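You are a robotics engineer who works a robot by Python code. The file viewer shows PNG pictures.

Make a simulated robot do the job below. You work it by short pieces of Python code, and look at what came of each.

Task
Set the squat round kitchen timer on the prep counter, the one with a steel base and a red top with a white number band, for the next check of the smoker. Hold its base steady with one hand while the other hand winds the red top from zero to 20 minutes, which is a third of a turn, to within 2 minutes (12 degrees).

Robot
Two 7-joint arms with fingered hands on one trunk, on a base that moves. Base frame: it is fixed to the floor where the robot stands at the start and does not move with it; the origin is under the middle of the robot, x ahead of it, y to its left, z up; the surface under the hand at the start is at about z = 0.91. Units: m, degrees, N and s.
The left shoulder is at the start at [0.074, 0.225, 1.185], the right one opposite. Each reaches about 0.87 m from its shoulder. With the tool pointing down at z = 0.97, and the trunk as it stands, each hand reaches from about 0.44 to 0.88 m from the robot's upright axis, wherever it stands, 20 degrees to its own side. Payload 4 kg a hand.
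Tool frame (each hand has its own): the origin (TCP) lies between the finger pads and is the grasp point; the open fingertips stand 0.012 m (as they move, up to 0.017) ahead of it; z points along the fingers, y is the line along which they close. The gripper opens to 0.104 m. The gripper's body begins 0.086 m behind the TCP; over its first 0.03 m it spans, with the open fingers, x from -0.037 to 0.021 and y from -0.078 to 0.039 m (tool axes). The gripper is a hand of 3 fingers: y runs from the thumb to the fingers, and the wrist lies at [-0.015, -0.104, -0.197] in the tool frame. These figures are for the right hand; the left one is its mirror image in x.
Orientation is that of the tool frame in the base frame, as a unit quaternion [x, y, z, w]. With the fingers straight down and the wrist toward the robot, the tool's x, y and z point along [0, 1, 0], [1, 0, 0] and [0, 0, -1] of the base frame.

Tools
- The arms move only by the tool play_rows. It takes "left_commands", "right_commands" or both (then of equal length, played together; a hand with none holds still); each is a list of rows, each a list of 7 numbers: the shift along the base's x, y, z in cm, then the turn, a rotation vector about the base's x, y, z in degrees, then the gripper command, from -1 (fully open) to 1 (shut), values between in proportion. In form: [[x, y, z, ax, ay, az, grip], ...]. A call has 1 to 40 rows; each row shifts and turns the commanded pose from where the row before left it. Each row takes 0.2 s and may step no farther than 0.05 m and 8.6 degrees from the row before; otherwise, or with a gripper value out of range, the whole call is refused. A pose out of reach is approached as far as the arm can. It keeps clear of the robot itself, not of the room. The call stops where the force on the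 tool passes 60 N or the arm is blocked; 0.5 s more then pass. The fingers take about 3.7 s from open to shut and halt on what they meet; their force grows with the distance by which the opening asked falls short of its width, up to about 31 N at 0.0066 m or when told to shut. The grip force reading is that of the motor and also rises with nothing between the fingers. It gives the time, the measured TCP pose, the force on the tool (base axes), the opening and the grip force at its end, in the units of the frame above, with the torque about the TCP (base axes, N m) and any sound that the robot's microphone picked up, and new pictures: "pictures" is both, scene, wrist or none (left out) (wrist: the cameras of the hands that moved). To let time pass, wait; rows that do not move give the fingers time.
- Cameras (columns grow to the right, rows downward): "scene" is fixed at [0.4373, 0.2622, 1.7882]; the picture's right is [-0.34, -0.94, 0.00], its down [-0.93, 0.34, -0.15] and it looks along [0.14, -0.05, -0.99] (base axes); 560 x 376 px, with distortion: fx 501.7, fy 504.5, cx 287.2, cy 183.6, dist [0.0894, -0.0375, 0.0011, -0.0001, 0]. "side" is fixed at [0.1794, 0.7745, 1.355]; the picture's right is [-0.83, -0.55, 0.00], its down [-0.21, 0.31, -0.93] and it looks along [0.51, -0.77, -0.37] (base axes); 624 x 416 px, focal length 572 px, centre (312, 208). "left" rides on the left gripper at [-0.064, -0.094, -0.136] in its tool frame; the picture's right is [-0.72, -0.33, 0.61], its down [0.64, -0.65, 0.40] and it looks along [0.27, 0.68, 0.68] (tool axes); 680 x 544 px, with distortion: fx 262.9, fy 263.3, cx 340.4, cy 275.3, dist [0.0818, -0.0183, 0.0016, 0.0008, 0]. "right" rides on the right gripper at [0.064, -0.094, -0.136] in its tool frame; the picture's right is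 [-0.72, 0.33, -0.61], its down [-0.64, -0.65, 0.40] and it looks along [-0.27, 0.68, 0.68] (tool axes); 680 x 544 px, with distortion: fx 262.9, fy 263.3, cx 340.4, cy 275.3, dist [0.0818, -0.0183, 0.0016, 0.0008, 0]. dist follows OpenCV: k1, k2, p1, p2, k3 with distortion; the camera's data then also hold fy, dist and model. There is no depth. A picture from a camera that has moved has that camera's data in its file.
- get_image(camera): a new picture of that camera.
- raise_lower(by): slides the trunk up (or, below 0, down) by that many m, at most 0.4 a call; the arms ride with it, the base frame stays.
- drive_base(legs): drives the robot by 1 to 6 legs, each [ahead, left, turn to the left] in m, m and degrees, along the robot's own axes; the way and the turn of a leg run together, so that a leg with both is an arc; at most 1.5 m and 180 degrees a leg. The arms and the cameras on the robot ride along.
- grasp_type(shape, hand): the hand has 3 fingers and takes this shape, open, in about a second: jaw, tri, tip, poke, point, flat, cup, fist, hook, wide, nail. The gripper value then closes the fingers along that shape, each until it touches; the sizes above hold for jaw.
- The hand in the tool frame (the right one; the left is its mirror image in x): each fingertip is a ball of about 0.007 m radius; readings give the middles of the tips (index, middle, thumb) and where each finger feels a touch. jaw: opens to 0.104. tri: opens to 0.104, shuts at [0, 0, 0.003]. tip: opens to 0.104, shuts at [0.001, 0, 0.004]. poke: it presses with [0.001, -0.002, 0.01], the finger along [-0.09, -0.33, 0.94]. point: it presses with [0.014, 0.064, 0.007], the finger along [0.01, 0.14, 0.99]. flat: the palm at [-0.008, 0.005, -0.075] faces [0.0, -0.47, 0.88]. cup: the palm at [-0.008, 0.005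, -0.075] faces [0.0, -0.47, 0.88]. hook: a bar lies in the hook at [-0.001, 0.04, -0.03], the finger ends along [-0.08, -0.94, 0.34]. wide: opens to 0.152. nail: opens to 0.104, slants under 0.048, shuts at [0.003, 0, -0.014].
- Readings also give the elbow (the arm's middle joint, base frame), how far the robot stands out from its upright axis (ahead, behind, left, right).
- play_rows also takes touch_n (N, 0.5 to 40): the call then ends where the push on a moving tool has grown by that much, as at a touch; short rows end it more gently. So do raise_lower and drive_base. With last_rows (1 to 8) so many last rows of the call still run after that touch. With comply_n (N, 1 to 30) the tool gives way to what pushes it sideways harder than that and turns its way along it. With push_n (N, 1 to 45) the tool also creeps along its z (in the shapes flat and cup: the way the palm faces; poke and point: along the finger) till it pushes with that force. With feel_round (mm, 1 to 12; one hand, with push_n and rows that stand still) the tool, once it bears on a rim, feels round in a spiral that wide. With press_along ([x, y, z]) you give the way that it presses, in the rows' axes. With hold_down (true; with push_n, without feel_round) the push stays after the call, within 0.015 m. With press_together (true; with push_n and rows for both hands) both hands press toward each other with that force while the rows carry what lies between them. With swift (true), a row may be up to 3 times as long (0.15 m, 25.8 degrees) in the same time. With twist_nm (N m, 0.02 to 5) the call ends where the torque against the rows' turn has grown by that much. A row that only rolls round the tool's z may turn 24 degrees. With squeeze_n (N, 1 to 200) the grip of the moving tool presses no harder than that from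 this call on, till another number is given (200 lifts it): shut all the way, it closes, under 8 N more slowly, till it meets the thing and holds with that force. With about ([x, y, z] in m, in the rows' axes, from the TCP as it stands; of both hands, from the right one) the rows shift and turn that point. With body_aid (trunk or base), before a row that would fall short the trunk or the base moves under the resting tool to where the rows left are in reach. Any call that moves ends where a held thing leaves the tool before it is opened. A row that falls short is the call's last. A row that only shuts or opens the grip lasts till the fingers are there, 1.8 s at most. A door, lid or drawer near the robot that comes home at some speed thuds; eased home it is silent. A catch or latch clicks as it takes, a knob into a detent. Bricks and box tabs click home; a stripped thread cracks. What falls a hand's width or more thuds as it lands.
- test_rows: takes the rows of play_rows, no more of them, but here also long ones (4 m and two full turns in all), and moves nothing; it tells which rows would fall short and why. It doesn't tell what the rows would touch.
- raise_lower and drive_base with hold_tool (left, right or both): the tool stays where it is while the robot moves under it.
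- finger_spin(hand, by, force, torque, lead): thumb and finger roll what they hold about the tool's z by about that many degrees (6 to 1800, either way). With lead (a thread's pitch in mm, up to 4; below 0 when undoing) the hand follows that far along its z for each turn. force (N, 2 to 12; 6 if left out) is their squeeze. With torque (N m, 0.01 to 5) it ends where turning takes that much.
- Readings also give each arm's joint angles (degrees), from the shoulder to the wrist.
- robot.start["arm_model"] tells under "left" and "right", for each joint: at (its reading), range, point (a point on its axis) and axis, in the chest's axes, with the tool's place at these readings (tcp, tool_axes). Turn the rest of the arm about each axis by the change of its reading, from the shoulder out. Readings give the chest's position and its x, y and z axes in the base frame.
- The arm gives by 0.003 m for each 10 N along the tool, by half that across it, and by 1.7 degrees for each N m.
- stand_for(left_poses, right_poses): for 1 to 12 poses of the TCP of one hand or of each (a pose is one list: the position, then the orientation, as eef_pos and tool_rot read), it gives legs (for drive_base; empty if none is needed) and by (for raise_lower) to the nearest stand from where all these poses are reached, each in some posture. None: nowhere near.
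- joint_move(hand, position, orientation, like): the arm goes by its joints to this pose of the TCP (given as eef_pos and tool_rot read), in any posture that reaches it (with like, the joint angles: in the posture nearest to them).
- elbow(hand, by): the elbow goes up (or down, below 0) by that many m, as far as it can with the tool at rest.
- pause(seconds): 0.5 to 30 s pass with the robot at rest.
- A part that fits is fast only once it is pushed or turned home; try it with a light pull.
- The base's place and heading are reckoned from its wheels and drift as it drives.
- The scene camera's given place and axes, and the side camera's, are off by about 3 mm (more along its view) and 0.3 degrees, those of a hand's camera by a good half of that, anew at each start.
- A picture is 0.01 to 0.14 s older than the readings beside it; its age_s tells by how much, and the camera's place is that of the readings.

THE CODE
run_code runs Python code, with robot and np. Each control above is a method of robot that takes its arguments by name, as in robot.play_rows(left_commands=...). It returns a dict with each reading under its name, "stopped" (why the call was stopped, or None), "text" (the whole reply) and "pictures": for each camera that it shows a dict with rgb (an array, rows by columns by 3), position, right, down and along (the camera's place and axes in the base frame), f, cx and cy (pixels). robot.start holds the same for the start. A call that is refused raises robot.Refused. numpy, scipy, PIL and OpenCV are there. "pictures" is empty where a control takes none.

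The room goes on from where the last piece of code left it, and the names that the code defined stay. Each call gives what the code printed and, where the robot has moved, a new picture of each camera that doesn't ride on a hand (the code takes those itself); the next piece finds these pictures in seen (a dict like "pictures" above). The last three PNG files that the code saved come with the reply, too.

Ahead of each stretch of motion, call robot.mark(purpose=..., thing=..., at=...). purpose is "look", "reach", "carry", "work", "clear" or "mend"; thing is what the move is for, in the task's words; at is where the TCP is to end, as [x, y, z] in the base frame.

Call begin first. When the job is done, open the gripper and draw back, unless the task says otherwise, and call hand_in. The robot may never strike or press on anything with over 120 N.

Request:
begin()

```text
The code runs in /workdir/runs/start0.
clock: 0.0
left_eef_pos: [0.4429, 0.4333, 1.1879]
left_tool_rot: [0.707, 0.707, -0.001, 0.0]
left_wrist_force: [0.4, -1.2, 0.3]
left_moment: [0.0, -0.01, 0.01]
left_finger_gap: 0.1034
left_finger_force: 0.1
left_shape: jaw
left_fingertips: [[-0.0065, 0.058, 0.0036], [0.0105, 0.059, 0.0043], [0.0004, -0.0583, 0.0024]]
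left_joint angles: [11.8, 82.4, 32.3, 114.1, 84.5, -99.2, 22.8]
left_elbow: [0.1255, 0.5404, 1.1679]
right_eef_pos: [0.6122, 0.0064, 1.1728]
right_tool_rot: [0.708, 0.707, -0.001, 0.0]
right_wrist_force: [0.0, -0.4, -0.3]
right_moment: [0.01, -0.01, -0.01]
right_finger_gap: 0.1034
right_finger_force: 0.0
right_shape: jaw
right_fingertips: [[0.0058, 0.0584, 0.0031], [-0.0113, 0.0586, 0.0038], [-0.0005, -0.0585, 0.0022]]
right_joint angles: [93.0, 37.7, -55.5, 90.8, 63.6, -96.4, 66.9]
right_elbow: [0.4001, -0.2931, 1.2651]
trunk travel left (down, up): [-0.599, 0.341]
robot x, y, heading: [-0.0015, -0.0007, -0.0]
stands out: [0.688, 0.307, 0.613, 0.362]
chest position: [0.0041, 0.0019, 1.1837]
chest axes: [[1.0, 0.0, -0.0024], [0.0, 1.0, -0.0017], [0.0024, 0.0017, 1.0]]
at 0 s; pictures: scene, side
```

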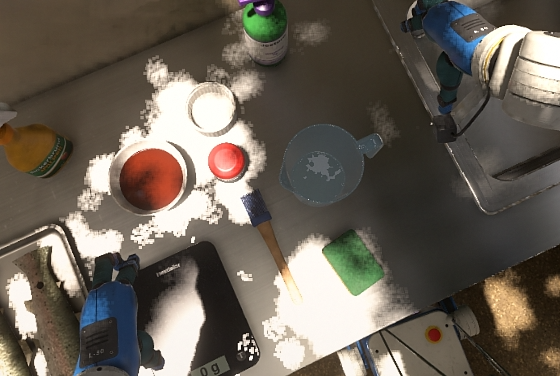

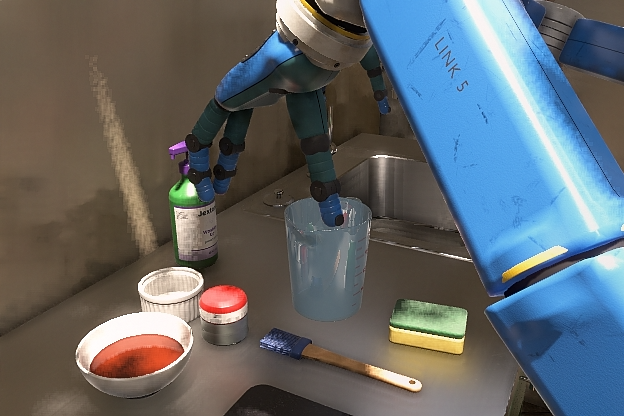

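```python
import numpy as np, cv2, pickle
from PIL import Image
S=robot.start
print(S.keys())
for k,v in S.items():
    if k not in('pictures','text'): print(k,v)
ims={}
for c in ['scene','side','left','right']:
    r=robot.get_image(camera=c)
    p=r['pictures'][c]; ims[c]=p
    print(c,{k:v for k,v in p.items() if k!='rgb'})
Image.fromarray(ims['left']['rgb']).save('left.png')
def crop(p,x0,y0,x1,y1,s,name):
    Image.fromarray(p['rgb'][y0:y1,x0:x1]).resize(((x1-x0)*s,(y1-y0)*s),Image.BICUBIC).save(name)
crop(ims['scene'],170,100,290,220,8,'sc.png')
crop(ims['side'],170,260,290,370,8,'si.png')
```

```text
dict_keys(['stopped', 'text', 'clock', 'left_eef_pos', 'left_tool_rot', 'left_wrist_force', 'left_moment', 'left_finger_gap', 'left_finger_force', 'left_shape', 'left_fingertips', 'left_joint angles', 'left_elbow', 'right_eef_pos', 'right_tool_rot', 'right_wrist_force', 'right_moment', 'right_finger_gap', 'right_finger_force', 'right_shape', 'right_fingertips', 'right_joint angles', 'right_elbow', 'trunk travel left (down, up)', 'robot x, y, heading', 'stands out', 'chest position', 'chest axes', 'pictures', 'arm_model'])
stopped None
clock 0.0
left_eef_pos [0.4429, 0.4333, 1.1879]
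left_tool_rot [0.707, 0.707, -0.001, 0.0]
left_wrist_force [0.4, -1.2, 0.3]
left_moment [0.0, -0.01, 0.01]
left_finger_gap 0.1034
left_finger_force 0.1
left_shape jaw
left_fingertips [[-0.0065, 0.058, 0.0036], [0.0105, 0.059, 0.0043], [0.0004, -0.0583, 0.0024]]
left_joint angles [11.8, 82.4, 32.3, 114.1, 84.5, -99.2, 22.8]
left_elbow [0.1255, 0.5404, 1.1679]
right_eef_pos [0.6122, 0.0064, 1.1728]
right_tool_rot [0.708, 0.707, -0.001, 0.0]
right_wrist_force [0.0, -0.4, -0.3]
right_moment [0.01, -0.01, -0.01]
right_finger_gap 0.1034
right_finger_force 0.0
right_shape jaw
right_fingertips [[0.0058, 0.0584, 0.0031], [-0.0113, 0.0586, 0.0038], [-0.0005, -0.0585, 0.0022]]
right_joint angles [93.0, 37.7, -55.5, 90.8, 63.6, -96.4, 66.9]
right_elbow [0.4001, -0.2931, 1.2651]
trunk travel left (down, up) [-0.599, 0.341]
robot x, y, heading [-0.0015, -0.0007, -0.0]
stands out [0.688, 0.307, 0.613, 0.362]
chest position [0.0041, 0.0019, 1.1837]
chest axes [[1.0, 0.0, -0.0024], [0.0, 1.0, -0.0017], [0.0024, 0.0017, 1.0]]
arm_model {'left': {'at': [11.82, 82.4, 32.32, 114.14, 84.55, -99.24, 22.85], 'range': [[-66.0, 170.0], [-23.0, 147.0], [-147.0, 147.0], [2.0, 144.0], [-164.0, 164.0], [-115.0, 115.0], [-172.0, 172.0]], 'point': [[0.0672, 0.1529, 0.0013], [0.0714, 0.2228, 0.0018], [0.0797, 0.3177, -0.0099], [0.1208, 0.5399, -0.0165], [0.1963, 0.5278, 0.0579], [0.3328, 0.444, 0.2052], [0.366, 0.4441, 0.1614]], 'axis': [[0.0007, -0.9548, -0.2972], [0.9783, -0.0609, 0.198], [-0.0862, -0.9888, 0.1219], [0.6822, -0.1477, -0.7161], [-0.6273, 0.3849, -0.6771], [-0.3091, -0.921, -0.2372], [-0.6048, -0.0021, 0.7964]], 'slides': [False, False, False, False, False, False, False], 'tcp': [0.438, 0.4294, 0.0083], 'tool_axes': [[-0.0001, 1.0, 0.0025], [1.0, 0.0001, 0.0038], [0.0038, 0.0025, -1.0]]},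 'right': {'at': [93.01, 37.66, -55.48, 90.8, 63.57, -96.39, 66.87], 'range': [[-66.0, 170.0], [-23.0, 147.0], [-147.0, 147.0], [2.0, 144.0], [-164.0, 164.0], [-115.0, 115.0], [-172.0, 172.0]], 'point': [[0.0672, -0.1571, 0.0008], [0.0878, -0.2207, 0.0215], [0.1776, -0.2514, 0.0361], [0.3948, -0.2958, 0.0801], [0.4479, -0.2115, 0.1182], [0.5011, -0.0129, 0.1894], [0.5343, -0.0128, 0.1456]], 'axis': [[-0.0007, -0.9559, 0.2939], [0.0549, -0.2934, -0.9544], [0.9352, -0.3199, 0.1521], [-0.2435, -0.2688, 0.9319], [0.2442, 0.9129, 0.3271], [0.7322, -0.3948, 0.5551], [0.6047, 0.0017, -0.7964]], 'slides': [False, False, False, False, False, False, False], 'tcp': [0.6062, 0.0027, -0.0074], 'tool_axes': [[0.0007, 1.0, 0.0026], [1.0, -0.0007, 0.0037], [0.0037, 0.0026, -1.0]]}}
scene {'position': array([0.4373, 0.2622, 1.7882]), 'right': array([-0.3392, -0.9407,  0.    ]), 'down': array([-0.9295,  0.3352, -0.1537]), 'along': array([ 0.1446, -0.0522, -0.9881]), 'f': 501.7, 'cx': 287.2, 'cy': 183.6, 'fy': 504.5, 'dist': array([ 0.0894, -0.0375,  0.0011, -0.0001,  0.    ]), 'model': 'radial', 'age_s': 0.029}
side {'position': array([0.1794, 0.7745, 1.355 ]), 'right': array([-0.832 , -0.5548,  0.    ]), 'down': array([-0.2071,  0.3105, -0.9277]), 'along': array([ 0.5147, -0.7719, -0.3733]), 'f': 571.5, 'cx': 312.0, 'cy': 208.0, 'age_s': 0.038}
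left {'position': array([0.3507, 0.37  , 1.3225]), 'right': array([-0.3255, -0.7205, -0.6123]), 'down': array([-0.6542,  0.6392, -0.4042]), 'along': array([ 0.6827,  0.269 , -0.6794]), 'f': 262.9, 'cx': 340.4, 'cy': 275.3, 'fy': 263.3, 'dist': array([ 0.0818, -0.0183,  0.0016,  0.0008,  0.    ]), 'model': 'radial', 'age_s': 0.048}
right {'position': array([0.5179, 0.0701, 1.3081]), 'right': array([ 0.3262, -0.7193,  0.6135]), 'down': array([-0.6534, -0.6405, -0.4034]), 'along': array([ 0.683 , -0.2692, -0.6789]), 'f': 262.9, 'cx': 340.4, 'cy': 275.3, 'fy': 263.3, 'dist': array([ 0.0818, -0.0183,  0.0016,  0.0008,  0.    ]), 'model': 'radial', 'age_s': 0.021}
at 0 s; pictures: left.png, sc.png, si.png
```

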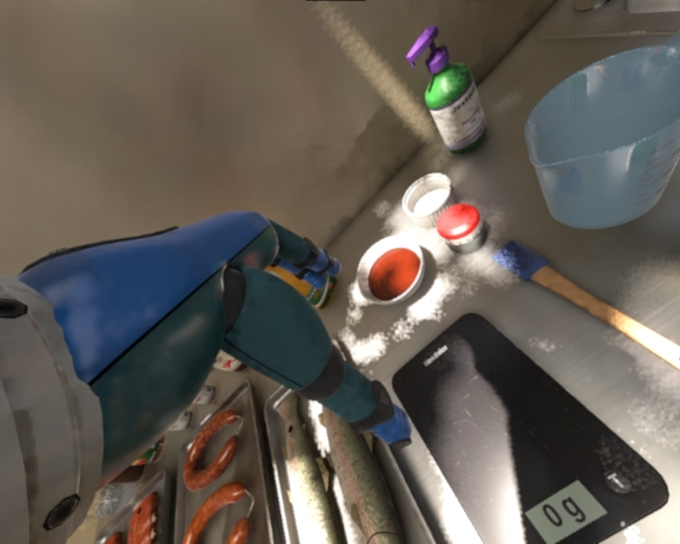

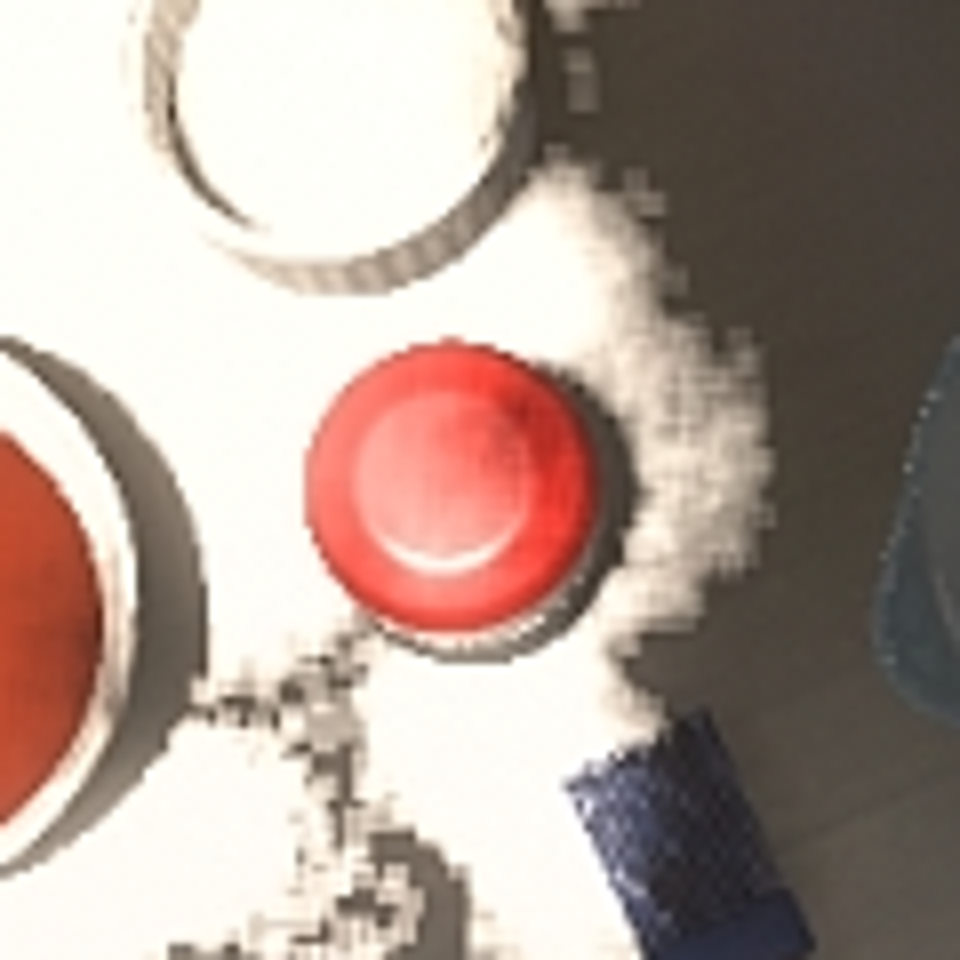

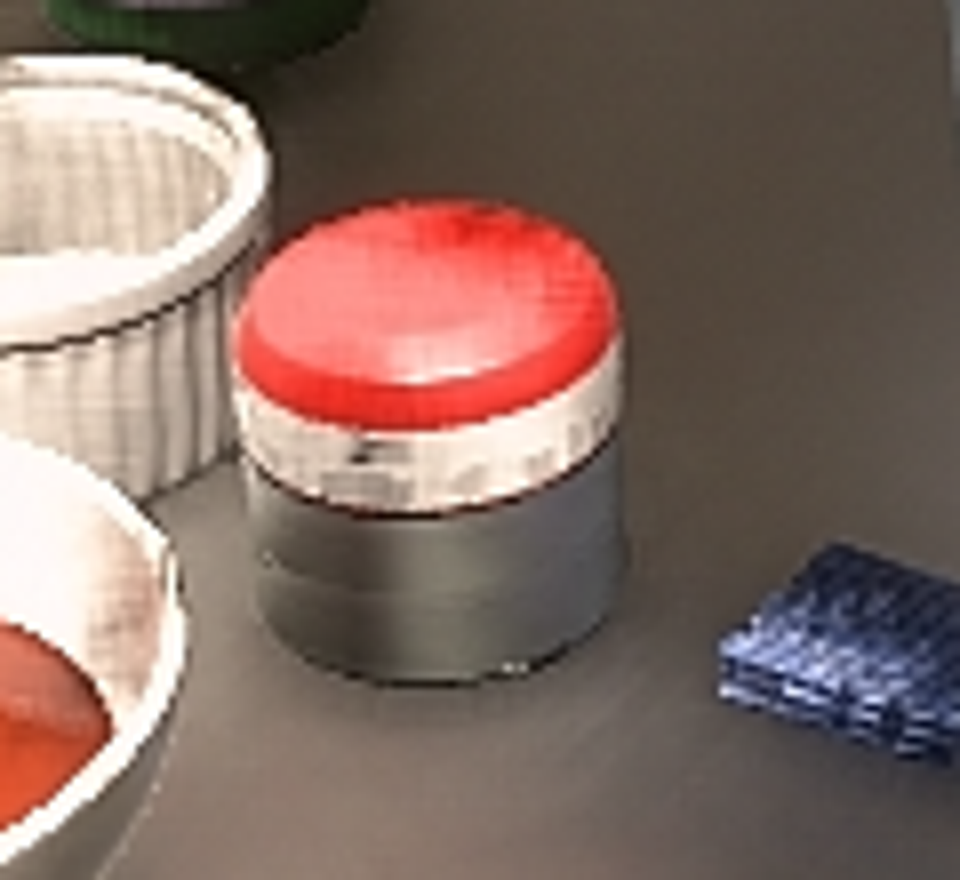

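```python
Image.fromarray(ims['right']['rgb']).resize((1360,1088),Image.BICUBIC).save('right.png')
Image.fromarray(ims['scene']['rgb']).resize((1680,1128),Image.BICUBIC).save('scene.png')
crop(ims['left'],420,185,510,275,10,'l.png')
def K(p): return np.array([[p['f'],0,p['cx']],[0,p.get('fy',p['f']),p['cy']],[0,0,1.]])
def D(p): return np.array(p.get('dist',np.zeros(5)),float)
def Rc(p): return np.array([p['right'],p['down'],p['along']])
def ray(p,u,v):
    x=cv2.undistortPoints(np.array([[[u,v]]],float),K(p),D(p))[0,0]
    d=Rc(p).T@np.array([x[0],x[1],1]); return d/np.linalg.norm(d)
def onz(p,u,v,z):
    d=ray(p,u,v); return p['position']+d*(z-p['position'][2])/d[2]
def proj(p,P):
    P=np.atleast_2d(P).astype(float); X=(P-p['position'])@Rc(p).T
    return cv2.projectPoints(X,np.zeros(3),np.zeros(3),K(p),D(p))[0][:,0]
def tri(obs):
    A=np.zeros((3,3));b=np.zeros(3)
    for p,u,v in obs:
        d=ray(p,u,v);M=np.eye(3)-np.outer(d,d);A+=M;b+=M@p['position']
    X=np.linalg.solve(A,b)
    return X,[np.round(proj(p,X)[0]-[u,v],1) for p,u,v in obs]
print(tri([(ims['scene'],170+443/8-.5,100+480/8-.5),(ims['side'],170+428/8-.5,260+290/8-.5)]))
```

```text
(array([0.63014236, 0.30323085, 0.97427619]), [array([-0.6, -0.5]), array([1. , 0.2])])
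at 0 s; pictures: right.png, scene.png, l.png
```

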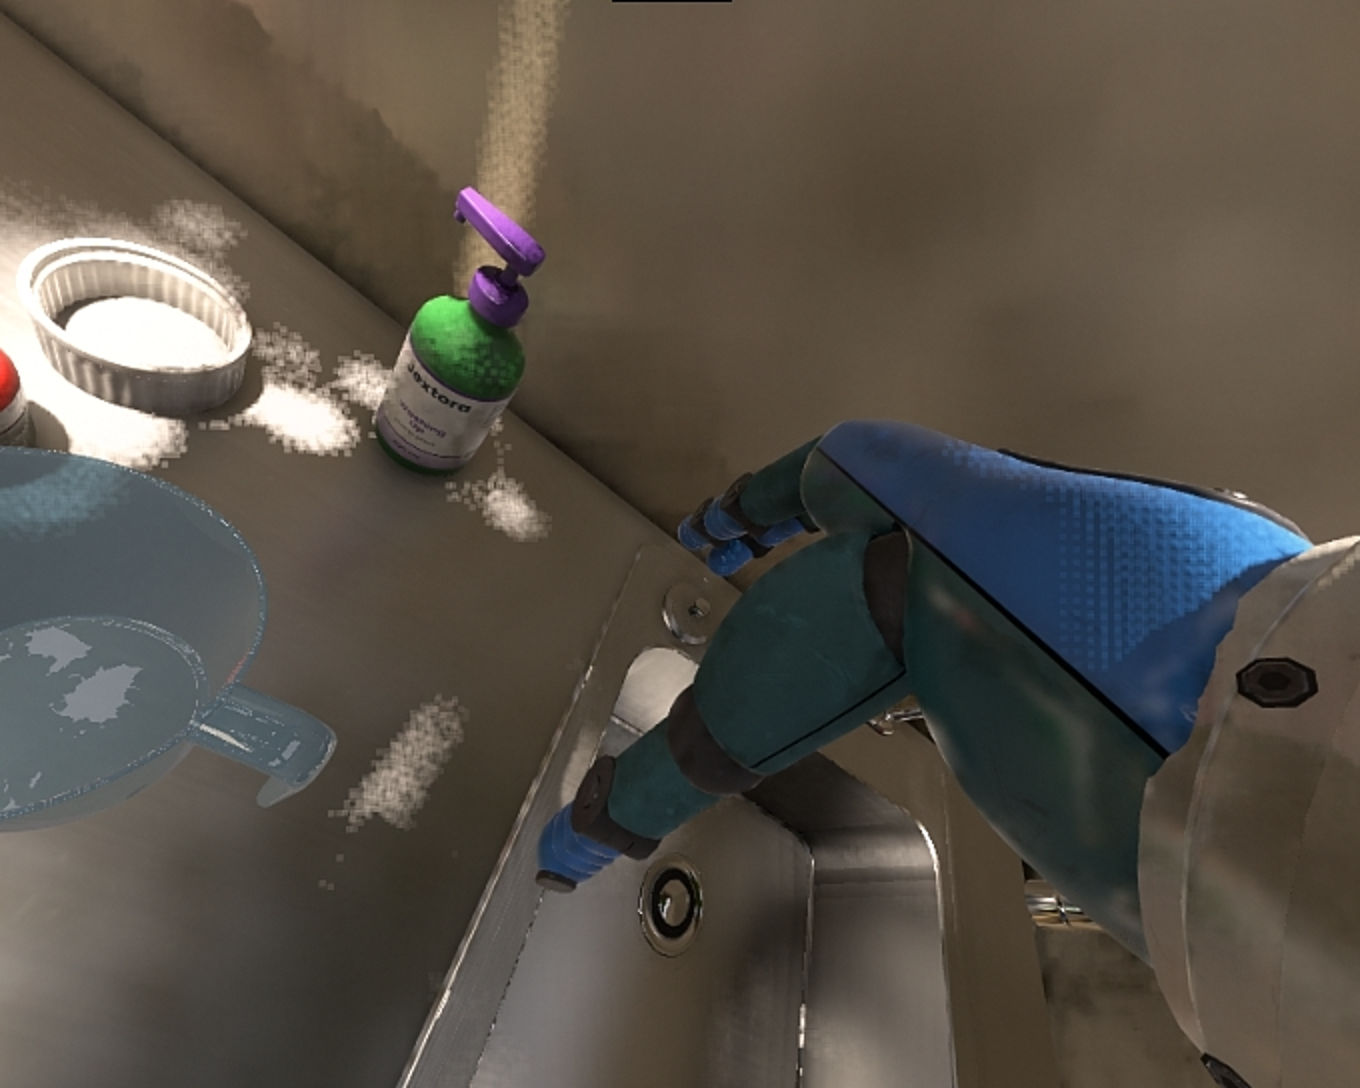

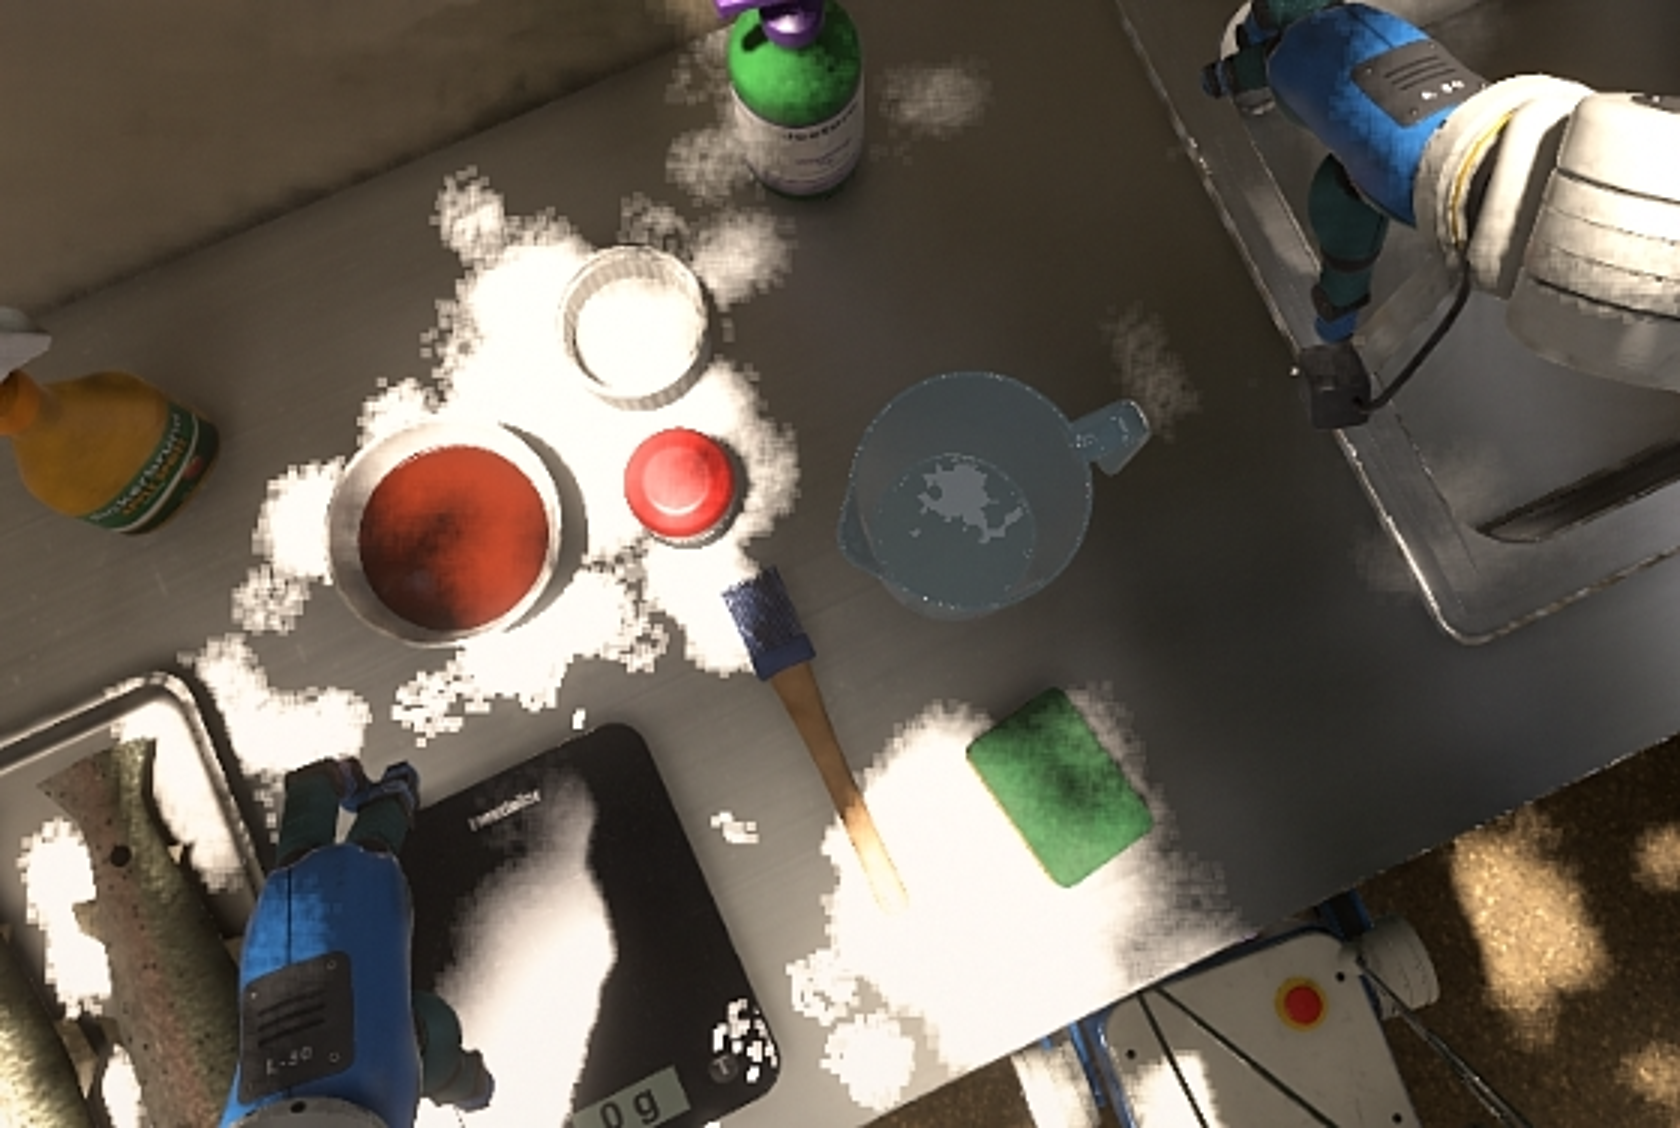

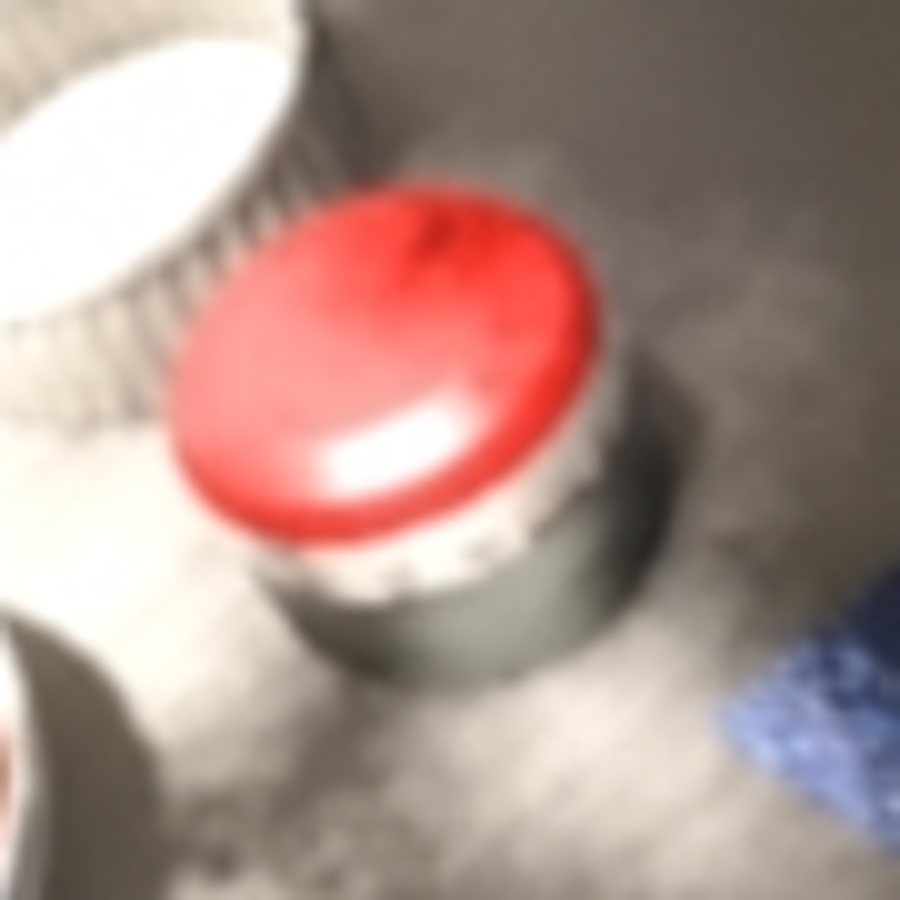

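```python
from scipy.optimize import least_squares
def avg(c,n=10):
    a=[];
    for i in range(n):
        p=robot.get_image(camera=c)['pictures'][c]; a.append(p['rgb'].astype(float))
    p=dict(p); p['rgb']=np.clip(np.mean(a,0),0,255).astype(np.uint8); return p
A0={c:avg(c,6) for c in ['scene','side','left']}
def circ(c,r,z,n=360):
    t=np.linspace(0,2*np.pi,n,endpoint=False); return np.c_[c[0]+r*np.cos(t),c[1]+r*np.sin(t),np.full(n,z)]
def dist2(p,pts,C):
    q=proj(p,C); return [np.min(np.linalg.norm(q-x,axis=1)) for x in pts]
si=lambda L:[np.array([170+u/8-.5,260+v/8-.5]) for u,v in L]
sc=lambda L:[np.array([170+u/8-.5,100+v/8-.5]) for u,v in L]
le=lambda L:[np.array([420+u/10-.5,185+v/10-.5]) for u,v in L]
bot_si=si([(262,612),(300,655),(360,678),(430,686),(500,678),(570,648),(615,600)])
seam_si=si([(245,460),(290,495),(350,513),(420,518),(490,508),(560,480),(610,440)])
red_si=si([(240,365),(280,405),(340,425),(410,431),(480,421),(550,395),(605,352)])
red_sc=sc([(305,490),(345,385),(450,340),(555,385),(597,485),(555,590),(450,632),(345,590)])
red_le=le([(180,450),(240,520),(330,548),(430,520),(520,450),(585,360)])
bot_le=le([(330,655),(400,685),(470,688),(560,650),(640,575)])
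def res(x):
    c=x[:2];r=x[2]
    return np.r_[dist2(ims['side'],bot_si,circ(c,r,x[3],1500)),dist2(ims['side'],seam_si,circ(c,r,x[4],1500)),dist2(ims['side'],red_si,circ(c,r,x[5],1500)),dist2(ims['scene'],red_sc,circ(c,r,x[5],1500)),dist2(ims['left'],red_le,circ(c,r,x[5],1500)),dist2(ims['left'],bot_le,circ(c,r,x[3],1500))]
o=least_squares(res,[.63,.303,.03,.91,.945,.962],diff_step=1e-3,x_scale=.001); print(o.x,np.round(o.fun,1))
def overlay(p,curves,box,s,name):
    x0,y0,x1,y1=box
    im=cv2.resize(p['rgb'][y0:y1,x0:x1],None,fx=s,fy=s,interpolation=cv2.INTER_CUBIC)
    for C in curves:
        q=(proj(p,C)+.5-[x0,y0])*s
        for a in q: cv2.circle(im,(int(a[0]),int(a[1])),1,(0,255,0),-1)
    Image.fromarray(im).save(name)
x=o.x
cs=[circ(x[:2],x[2],z,90) for z in x[3:]]
overlay(A0['side'],cs,(170,260,290,370),8,'a.png')
overlay(A0['left'],cs,(420,185,510,275),10,'b.png')
crop(A0['side'],50,120,480,416,4,'c.png')
```

```text
[0.63182812 0.30107472 0.03065964 0.91783801 0.94968769 0.96498756] [1.2 0.4 0.1 0.2 0.3 0.9 1.9 2.2 0.9 0.3 0.  0.4 0.9 1.2 1.4 0.4 0.2 0.5
 1.  1.5 1.7 0.2 0.8 1.2 1.2 0.  1.4 1.5 1.1 3.  1.9 0.5 0.9 0.8 2.1 1.9
 0.3 1.  1.3 1.7]
at 0 s; pictures: a.png, b.png, c.png
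```

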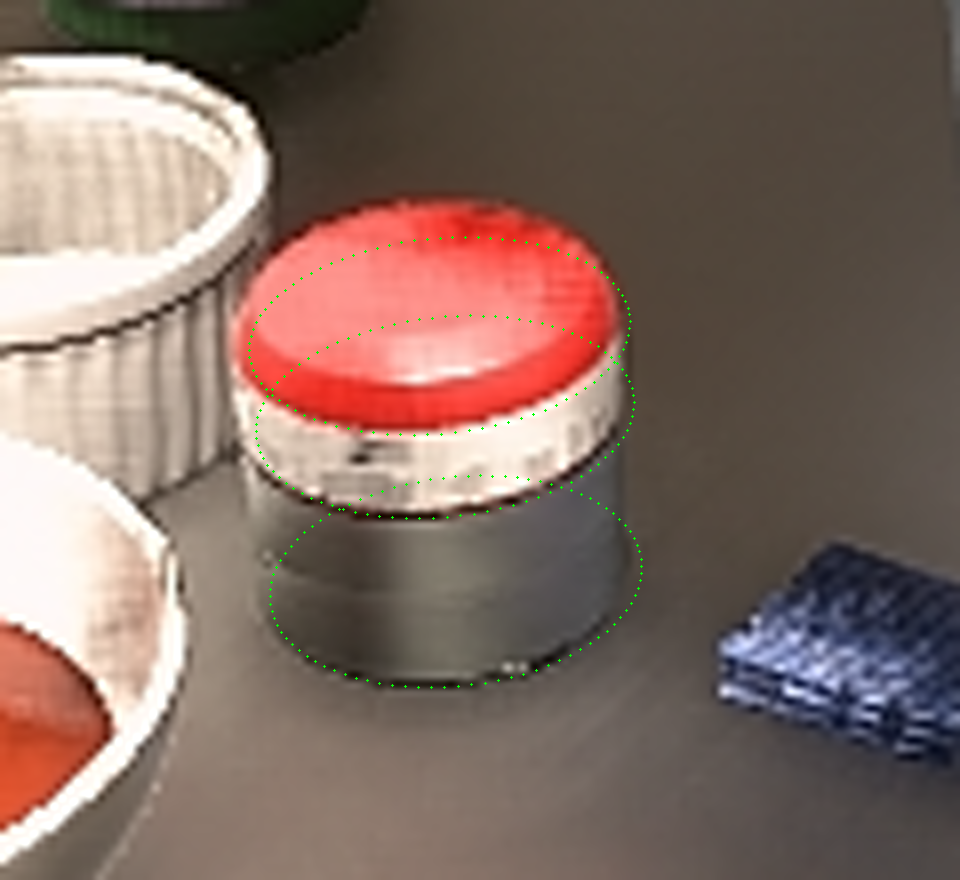

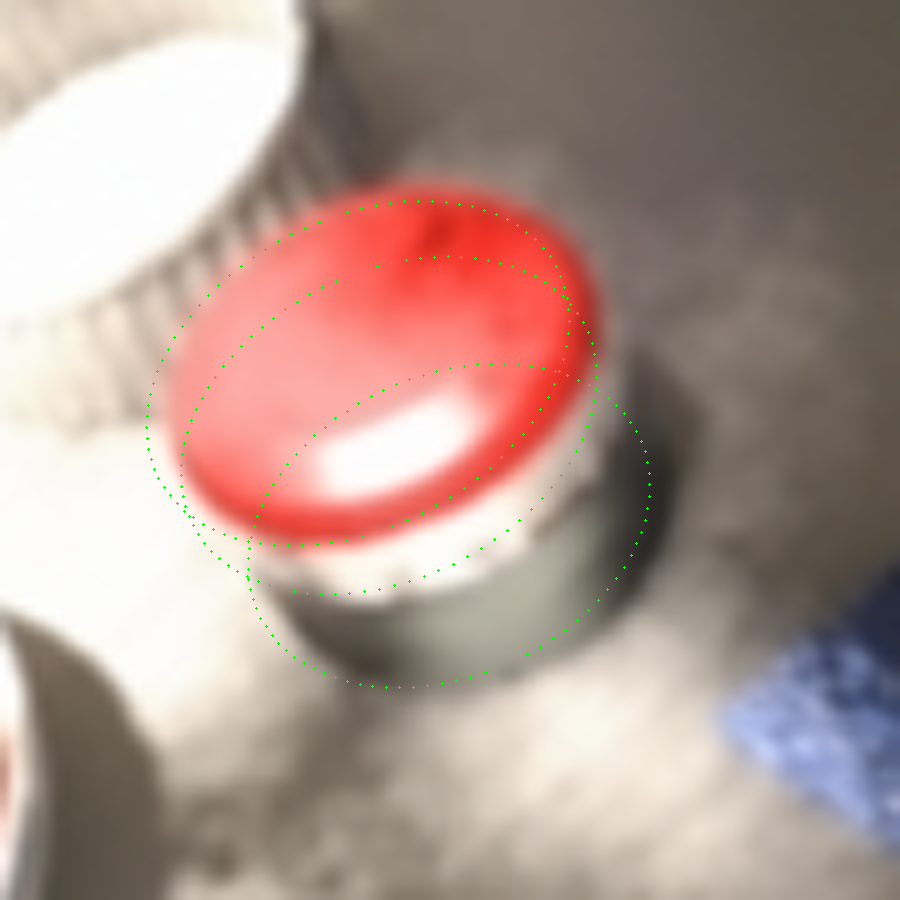

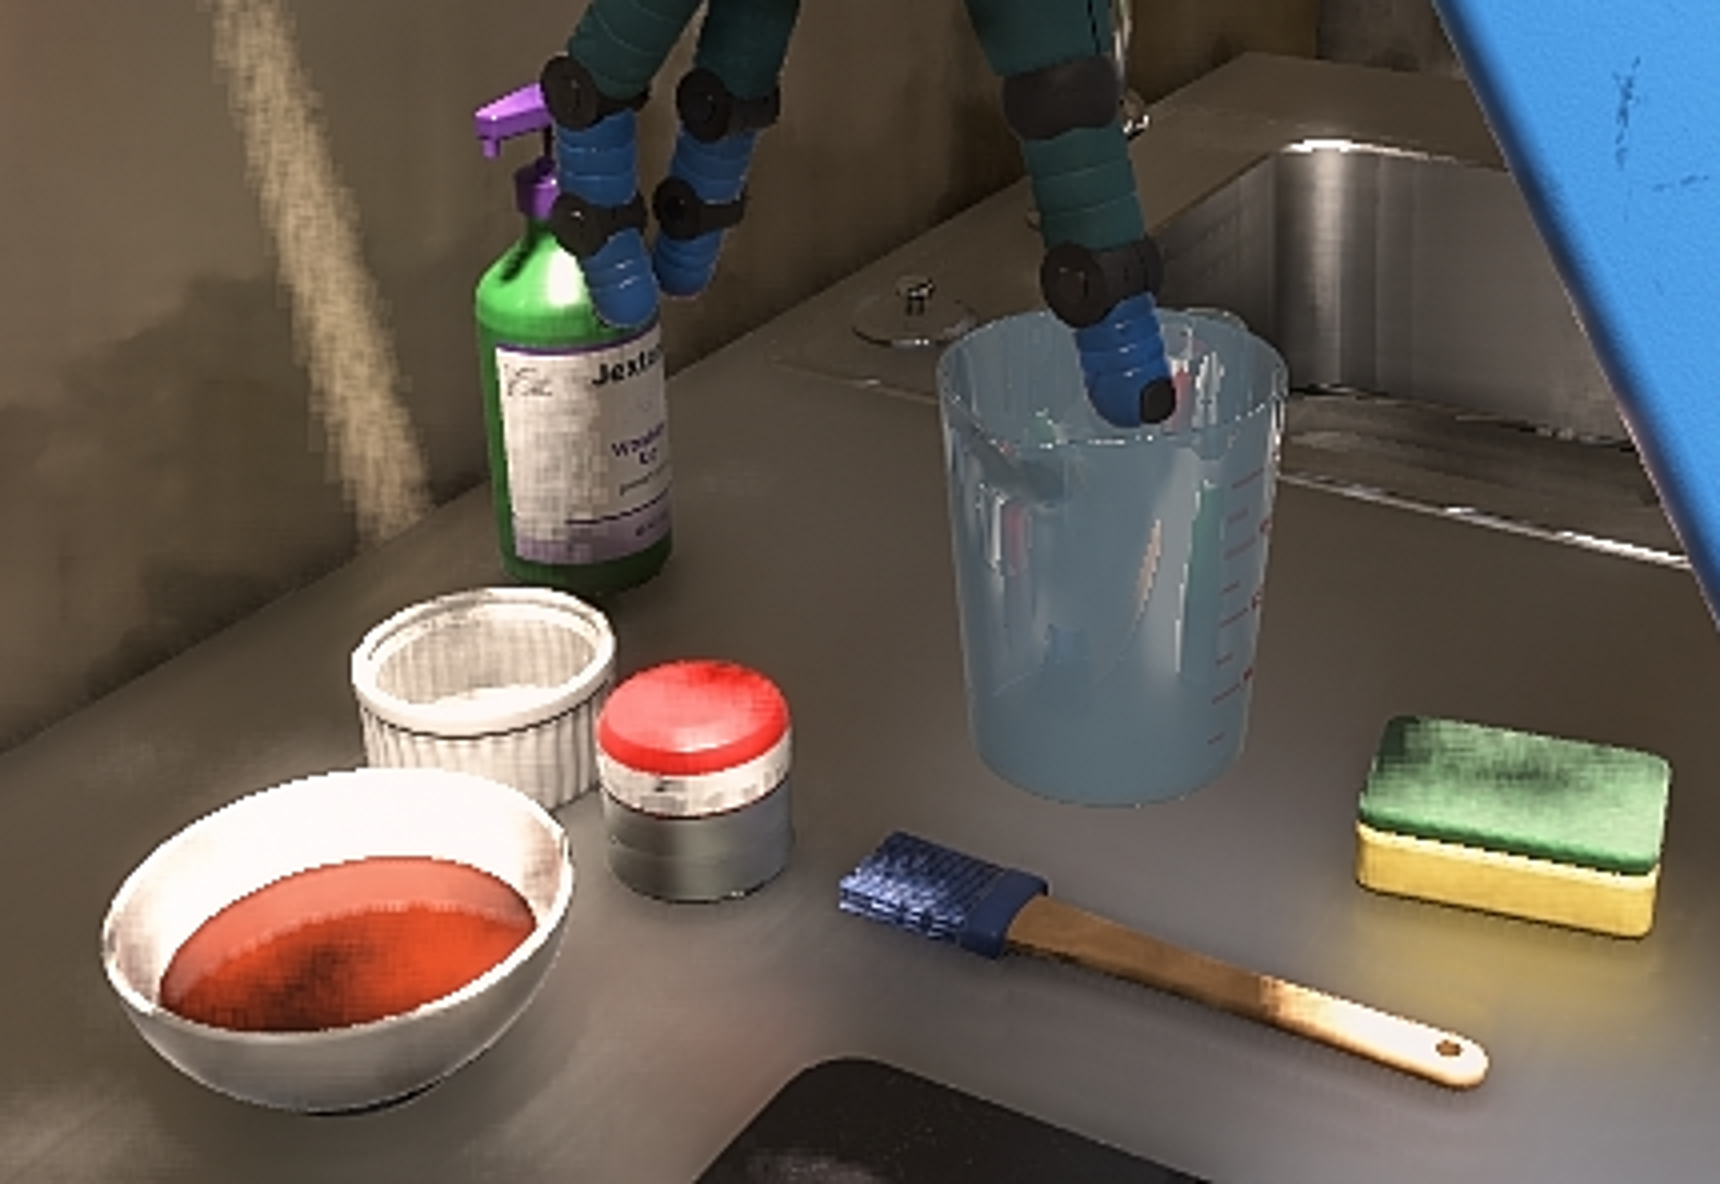

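```python
S4=lambda L:[np.array([50+u/4-.5,120+v/4-.5]) for u,v in L]
C3=lambda L:[np.array([u/3-.5,v/3-.5]) for u,v in L]
def fitc(sp,cp,x0):
    f=lambda x:np.r_[dist2(ims['side'],S4(sp),circ(x[:2],x[2],x[3],1500)),dist2(ims['scene'],C3(cp),circ(x[:2],x[2],x[3],1500))]
    o=least_squares(f,x0,diff_step=1e-3,x_scale=.001); print(np.round(o.x,4),np.round(o.fun,1)); return o.x
bowl=fitc([(103,940),(170,840),(300,778),(420,767),(530,805),(572,880),(500,980),(380,1030),(240,1040),(130,1000)],[(328,540),(365,450),(445,419),(525,448),(562,530),(530,610),(445,647),(362,612)],[.65,.43,.065,.97])
ram=fitc([(352,665),(400,612),(500,588),(590,608),(617,650),(570,710),(470,733),(380,712)],[(558,320),(580,265),(635,245),(690,270),(707,320),(685,375),(632,395),(578,372)],[.72,.3,.042,.96])
jug=fitc([(938,370),(985,325),(1200,315),(1270,340),(1290,375),(1240,425),(1130,443)],[(853,470),(890,400),(970,372),(1050,398),(1092,490),(1060,572),(970,612),(900,588)],[.56,.17,.06,1.05])
for n,L,z in [('brush head',[(724,595),(775,567),(815,655),(762,682)],.925),('brush end',[(893,910)],.92),('scale',[(625,722),(780,1060),(420,812)],.935),('sponge',[(967,750),(1058,686),(1153,825),(1066,888)],.945),('soap',[(805,150)],.93),('wall',[(60,305),(700,40)],.912),('edge',[(900,1120),(1680,735)],.912),('tray',[(175,675),(0,750)],.93)]:
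    print(n,[np.round(onz(ims['scene'],*q,z),3) for q in C3(L)])
print(tri([(ims['scene'],*C3([(724,595)])[0]),(ims['side'],*S4([(840,878)])[0])]))
print(tri([(ims['scene'],*C3([(775,567)])[0]),(ims['side'],*S4([(895,832)])[0])]))
print(tri([(ims['scene'],*C3([(815,655)])[0]),(ims['side'],*S4([(1047,878)])[0])]))
print(tri([(ims['scene'],*C3([(625,726)])[0]),(ims['side'],*S4([(855,1058)])[0])]))
# ortho map
xs=np.arange(0.95,0.2,-0.00075); ys=np.arange(0.7,-0.1,-0.00075)
G=np.array([[x,y,0.935] for x in xs for y in ys])
q=proj(A0['scene'],G).reshape(len(xs),len(ys),2).astype(np.float32)
ortho=cv2.remap(A0['scene']['rgb'],q[...,0],q[...,1],cv2.INTER_CUBIC)
om=lambda P:(int((0.7-P[1])/0.00075),int((0.95-P[0])/0.00075))
im=ortho.copy()
for x in np.arange(.3,.95,.1): cv2.line(im,om([x,.7]),om([x,-.1]),(0,255,255),1); cv2.putText(im,'%.1f'%x,om([x,.7]),0,.6,(0,255,255),2)
for y in np.arange(0,.7,.1): cv2.line(im,om([.95,y]),om([.2,y]),(0,255,255),1); cv2.putText(im,'%.1f'%y,om([.93,y]),0,.6,(0,255,255),2)
for c in [bowl,ram,jug,[.631,.302,.031]]: cv2.circle(im,om(c),int(c[2]/.00075),(0,255,0),1)
Image.fromarray(im).save('ortho.png')
```

```text
[0.6475 0.4316 0.0639 0.9704] [1.1 1.2 1.9 1.3 1.3 1.2 0.5 0.4 0.2 0.8 1.7 1.3 1.6 0.7 0.9 1.6 0.5 1.9]
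[0.7313 0.2983 0.0451 0.9577] [2.1 3.1 2.5 0.3 1.6 1.5 1.9 1.  3.  2.1 1.5 0.5 0.3 1.1 0.3 1.5]
[0.5567 0.1644 0.0598 1.0609] [2.  1.3 0.1 0.3 2.4 0.3 0.3 1.8 1.1 1.1 0.7 0.8 1.  1.2 0.2]
brush head [array([0.568, 0.301, 0.925]), array([0.573, 0.268, 0.925]), array([0.517, 0.263, 0.925]), array([0.513, 0.296, 0.925])]
brush end [array([0.369, 0.269, 0.92 ])]
scale [array([0.517, 0.376, 0.935]), array([0.318, 0.353, 0.935]), array([0.509, 0.497, 0.935])]
sponge [array([0.437, 0.201, 0.945]), array([0.453, 0.141, 0.945]), array([0.365, 0.119, 0.945]), array([0.35 , 0.176, 0.945])]
soap [array([0.803, 0.167, 0.93 ])]
wall [array([0.865, 0.612, 0.912]), array([0.898, 0.203, 0.912])]
edge [array([0.263, 0.303, 0.912]), array([ 0.311, -0.183,  0.912])]
tray [array([0.629, 0.603, 0.93 ]), array([0.621, 0.702, 0.93 ])]
(array([0.56977332, 0.30235392, 0.93049828]), [array([-1.7, -1.3]), array([2.9, 0.3])])
(array([0.57474346, 0.26893211, 0.92738702]), [array([-1.2, -0.9]), array([2. , 0.2])])
(array([0.5186657 , 0.26373149, 0.92815737]), [array([-0.9, -0.8]), array([1.6, 0.2])])
(array([0.51344095, 0.37502081, 0.93560856]), [array([1. , 0.7]), array([-1.8, -0.2])])
at 0 s; pictures: ortho.png
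```

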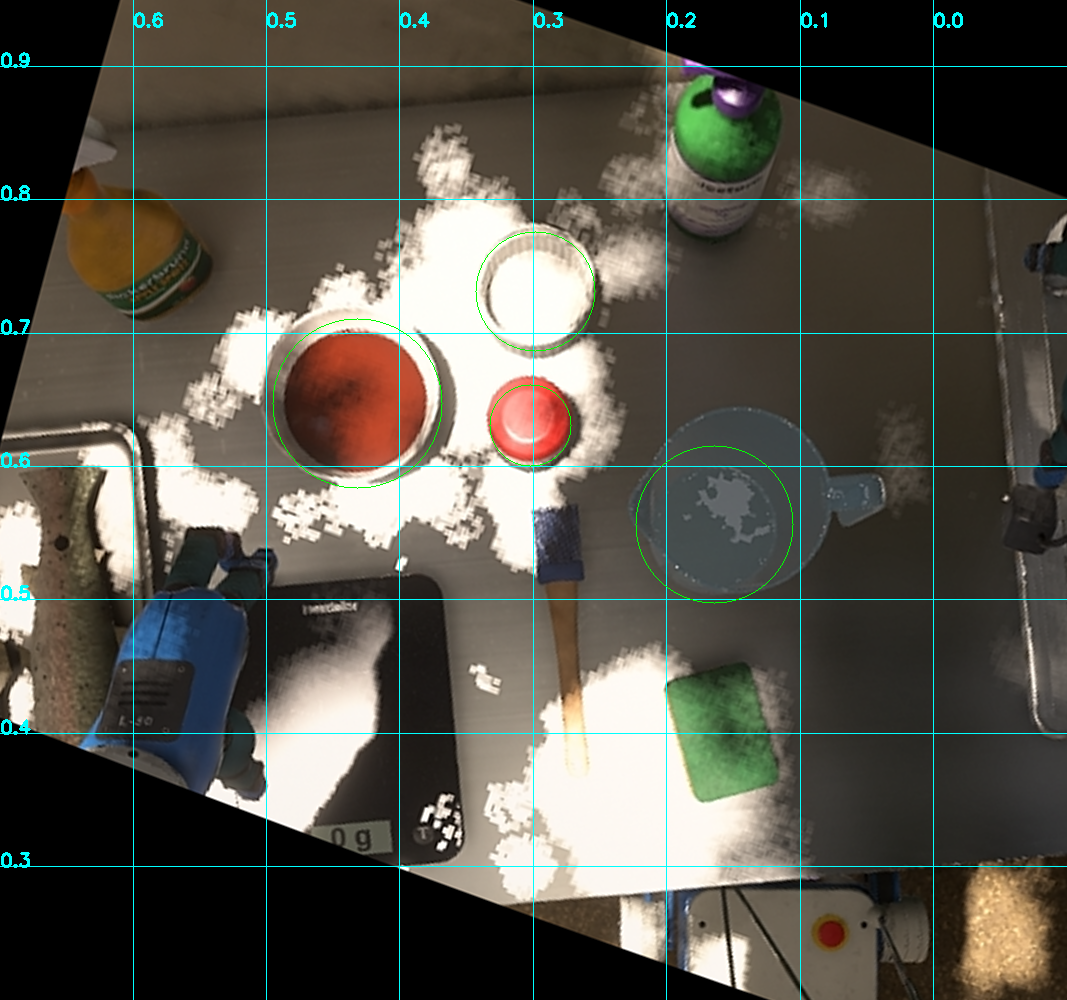

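```python
from scipy.spatial.transform import Rotation as Rot
RL=Rot.from_quat(S['left_tool_rot']).as_matrix(); PL=np.array(S['left_eef_pos'])
RR=Rot.from_quat(S['right_tool_rot']).as_matrix(); PR=np.array(S['right_eef_pos'])
tipsL=PL+np.array(S['left_fingertips'])@RL.T; tipsR=PR+np.array(S['right_fingertips'])@RR.T
def ov2(p,pts,box,s,name,rad=4):
    x0,y0,x1,y1=box
    im=cv2.resize(p['rgb'][y0:y1,x0:x1],None,fx=s,fy=s,interpolation=cv2.INTER_CUBIC)
    q=(proj(p,pts)+.5-[x0,y0])*s
    for a in q: cv2.circle(im,(int(a[0]),int(a[1])),rad,(255,255,0),-1)
    Image.fromarray(im).save(name)
pts=np.r_[tipsL,tipsR,[PL,PR,PL+RL@[.015,-.104,-.197],PR+RR@[-.015,-.104,-.197],ims['left']['position'],ims['right']['position']]]
ov2(A0['side'],pts,(160,0,460,250),5,'a.png')
ov2(A0['scene'],pts,(380,0,560,170),6,'b.png')
ov2(A0['scene'],pts,(40,230,560,376),3,'c.png')
for u,v,z in [(465,308,.15),(478,335,.15),(447,298,.3),(358,340,.3),(434,334,.35),(440,310,.35)]: print(onz(ims['scene'],u,v,z))
```

```text
[ 0.11883787 -0.21582104  0.15      ]
[ 0.03212778 -0.22086394  0.15      ]
[ 0.18986319 -0.13519823  0.3       ]
[0.16721644 0.14605566 0.3       ]
[ 0.12251121 -0.05108466  0.35      ]
[ 0.17508875 -0.09123658  0.35      ]
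at 0 s; pictures: a.png, b.png, c.png
```

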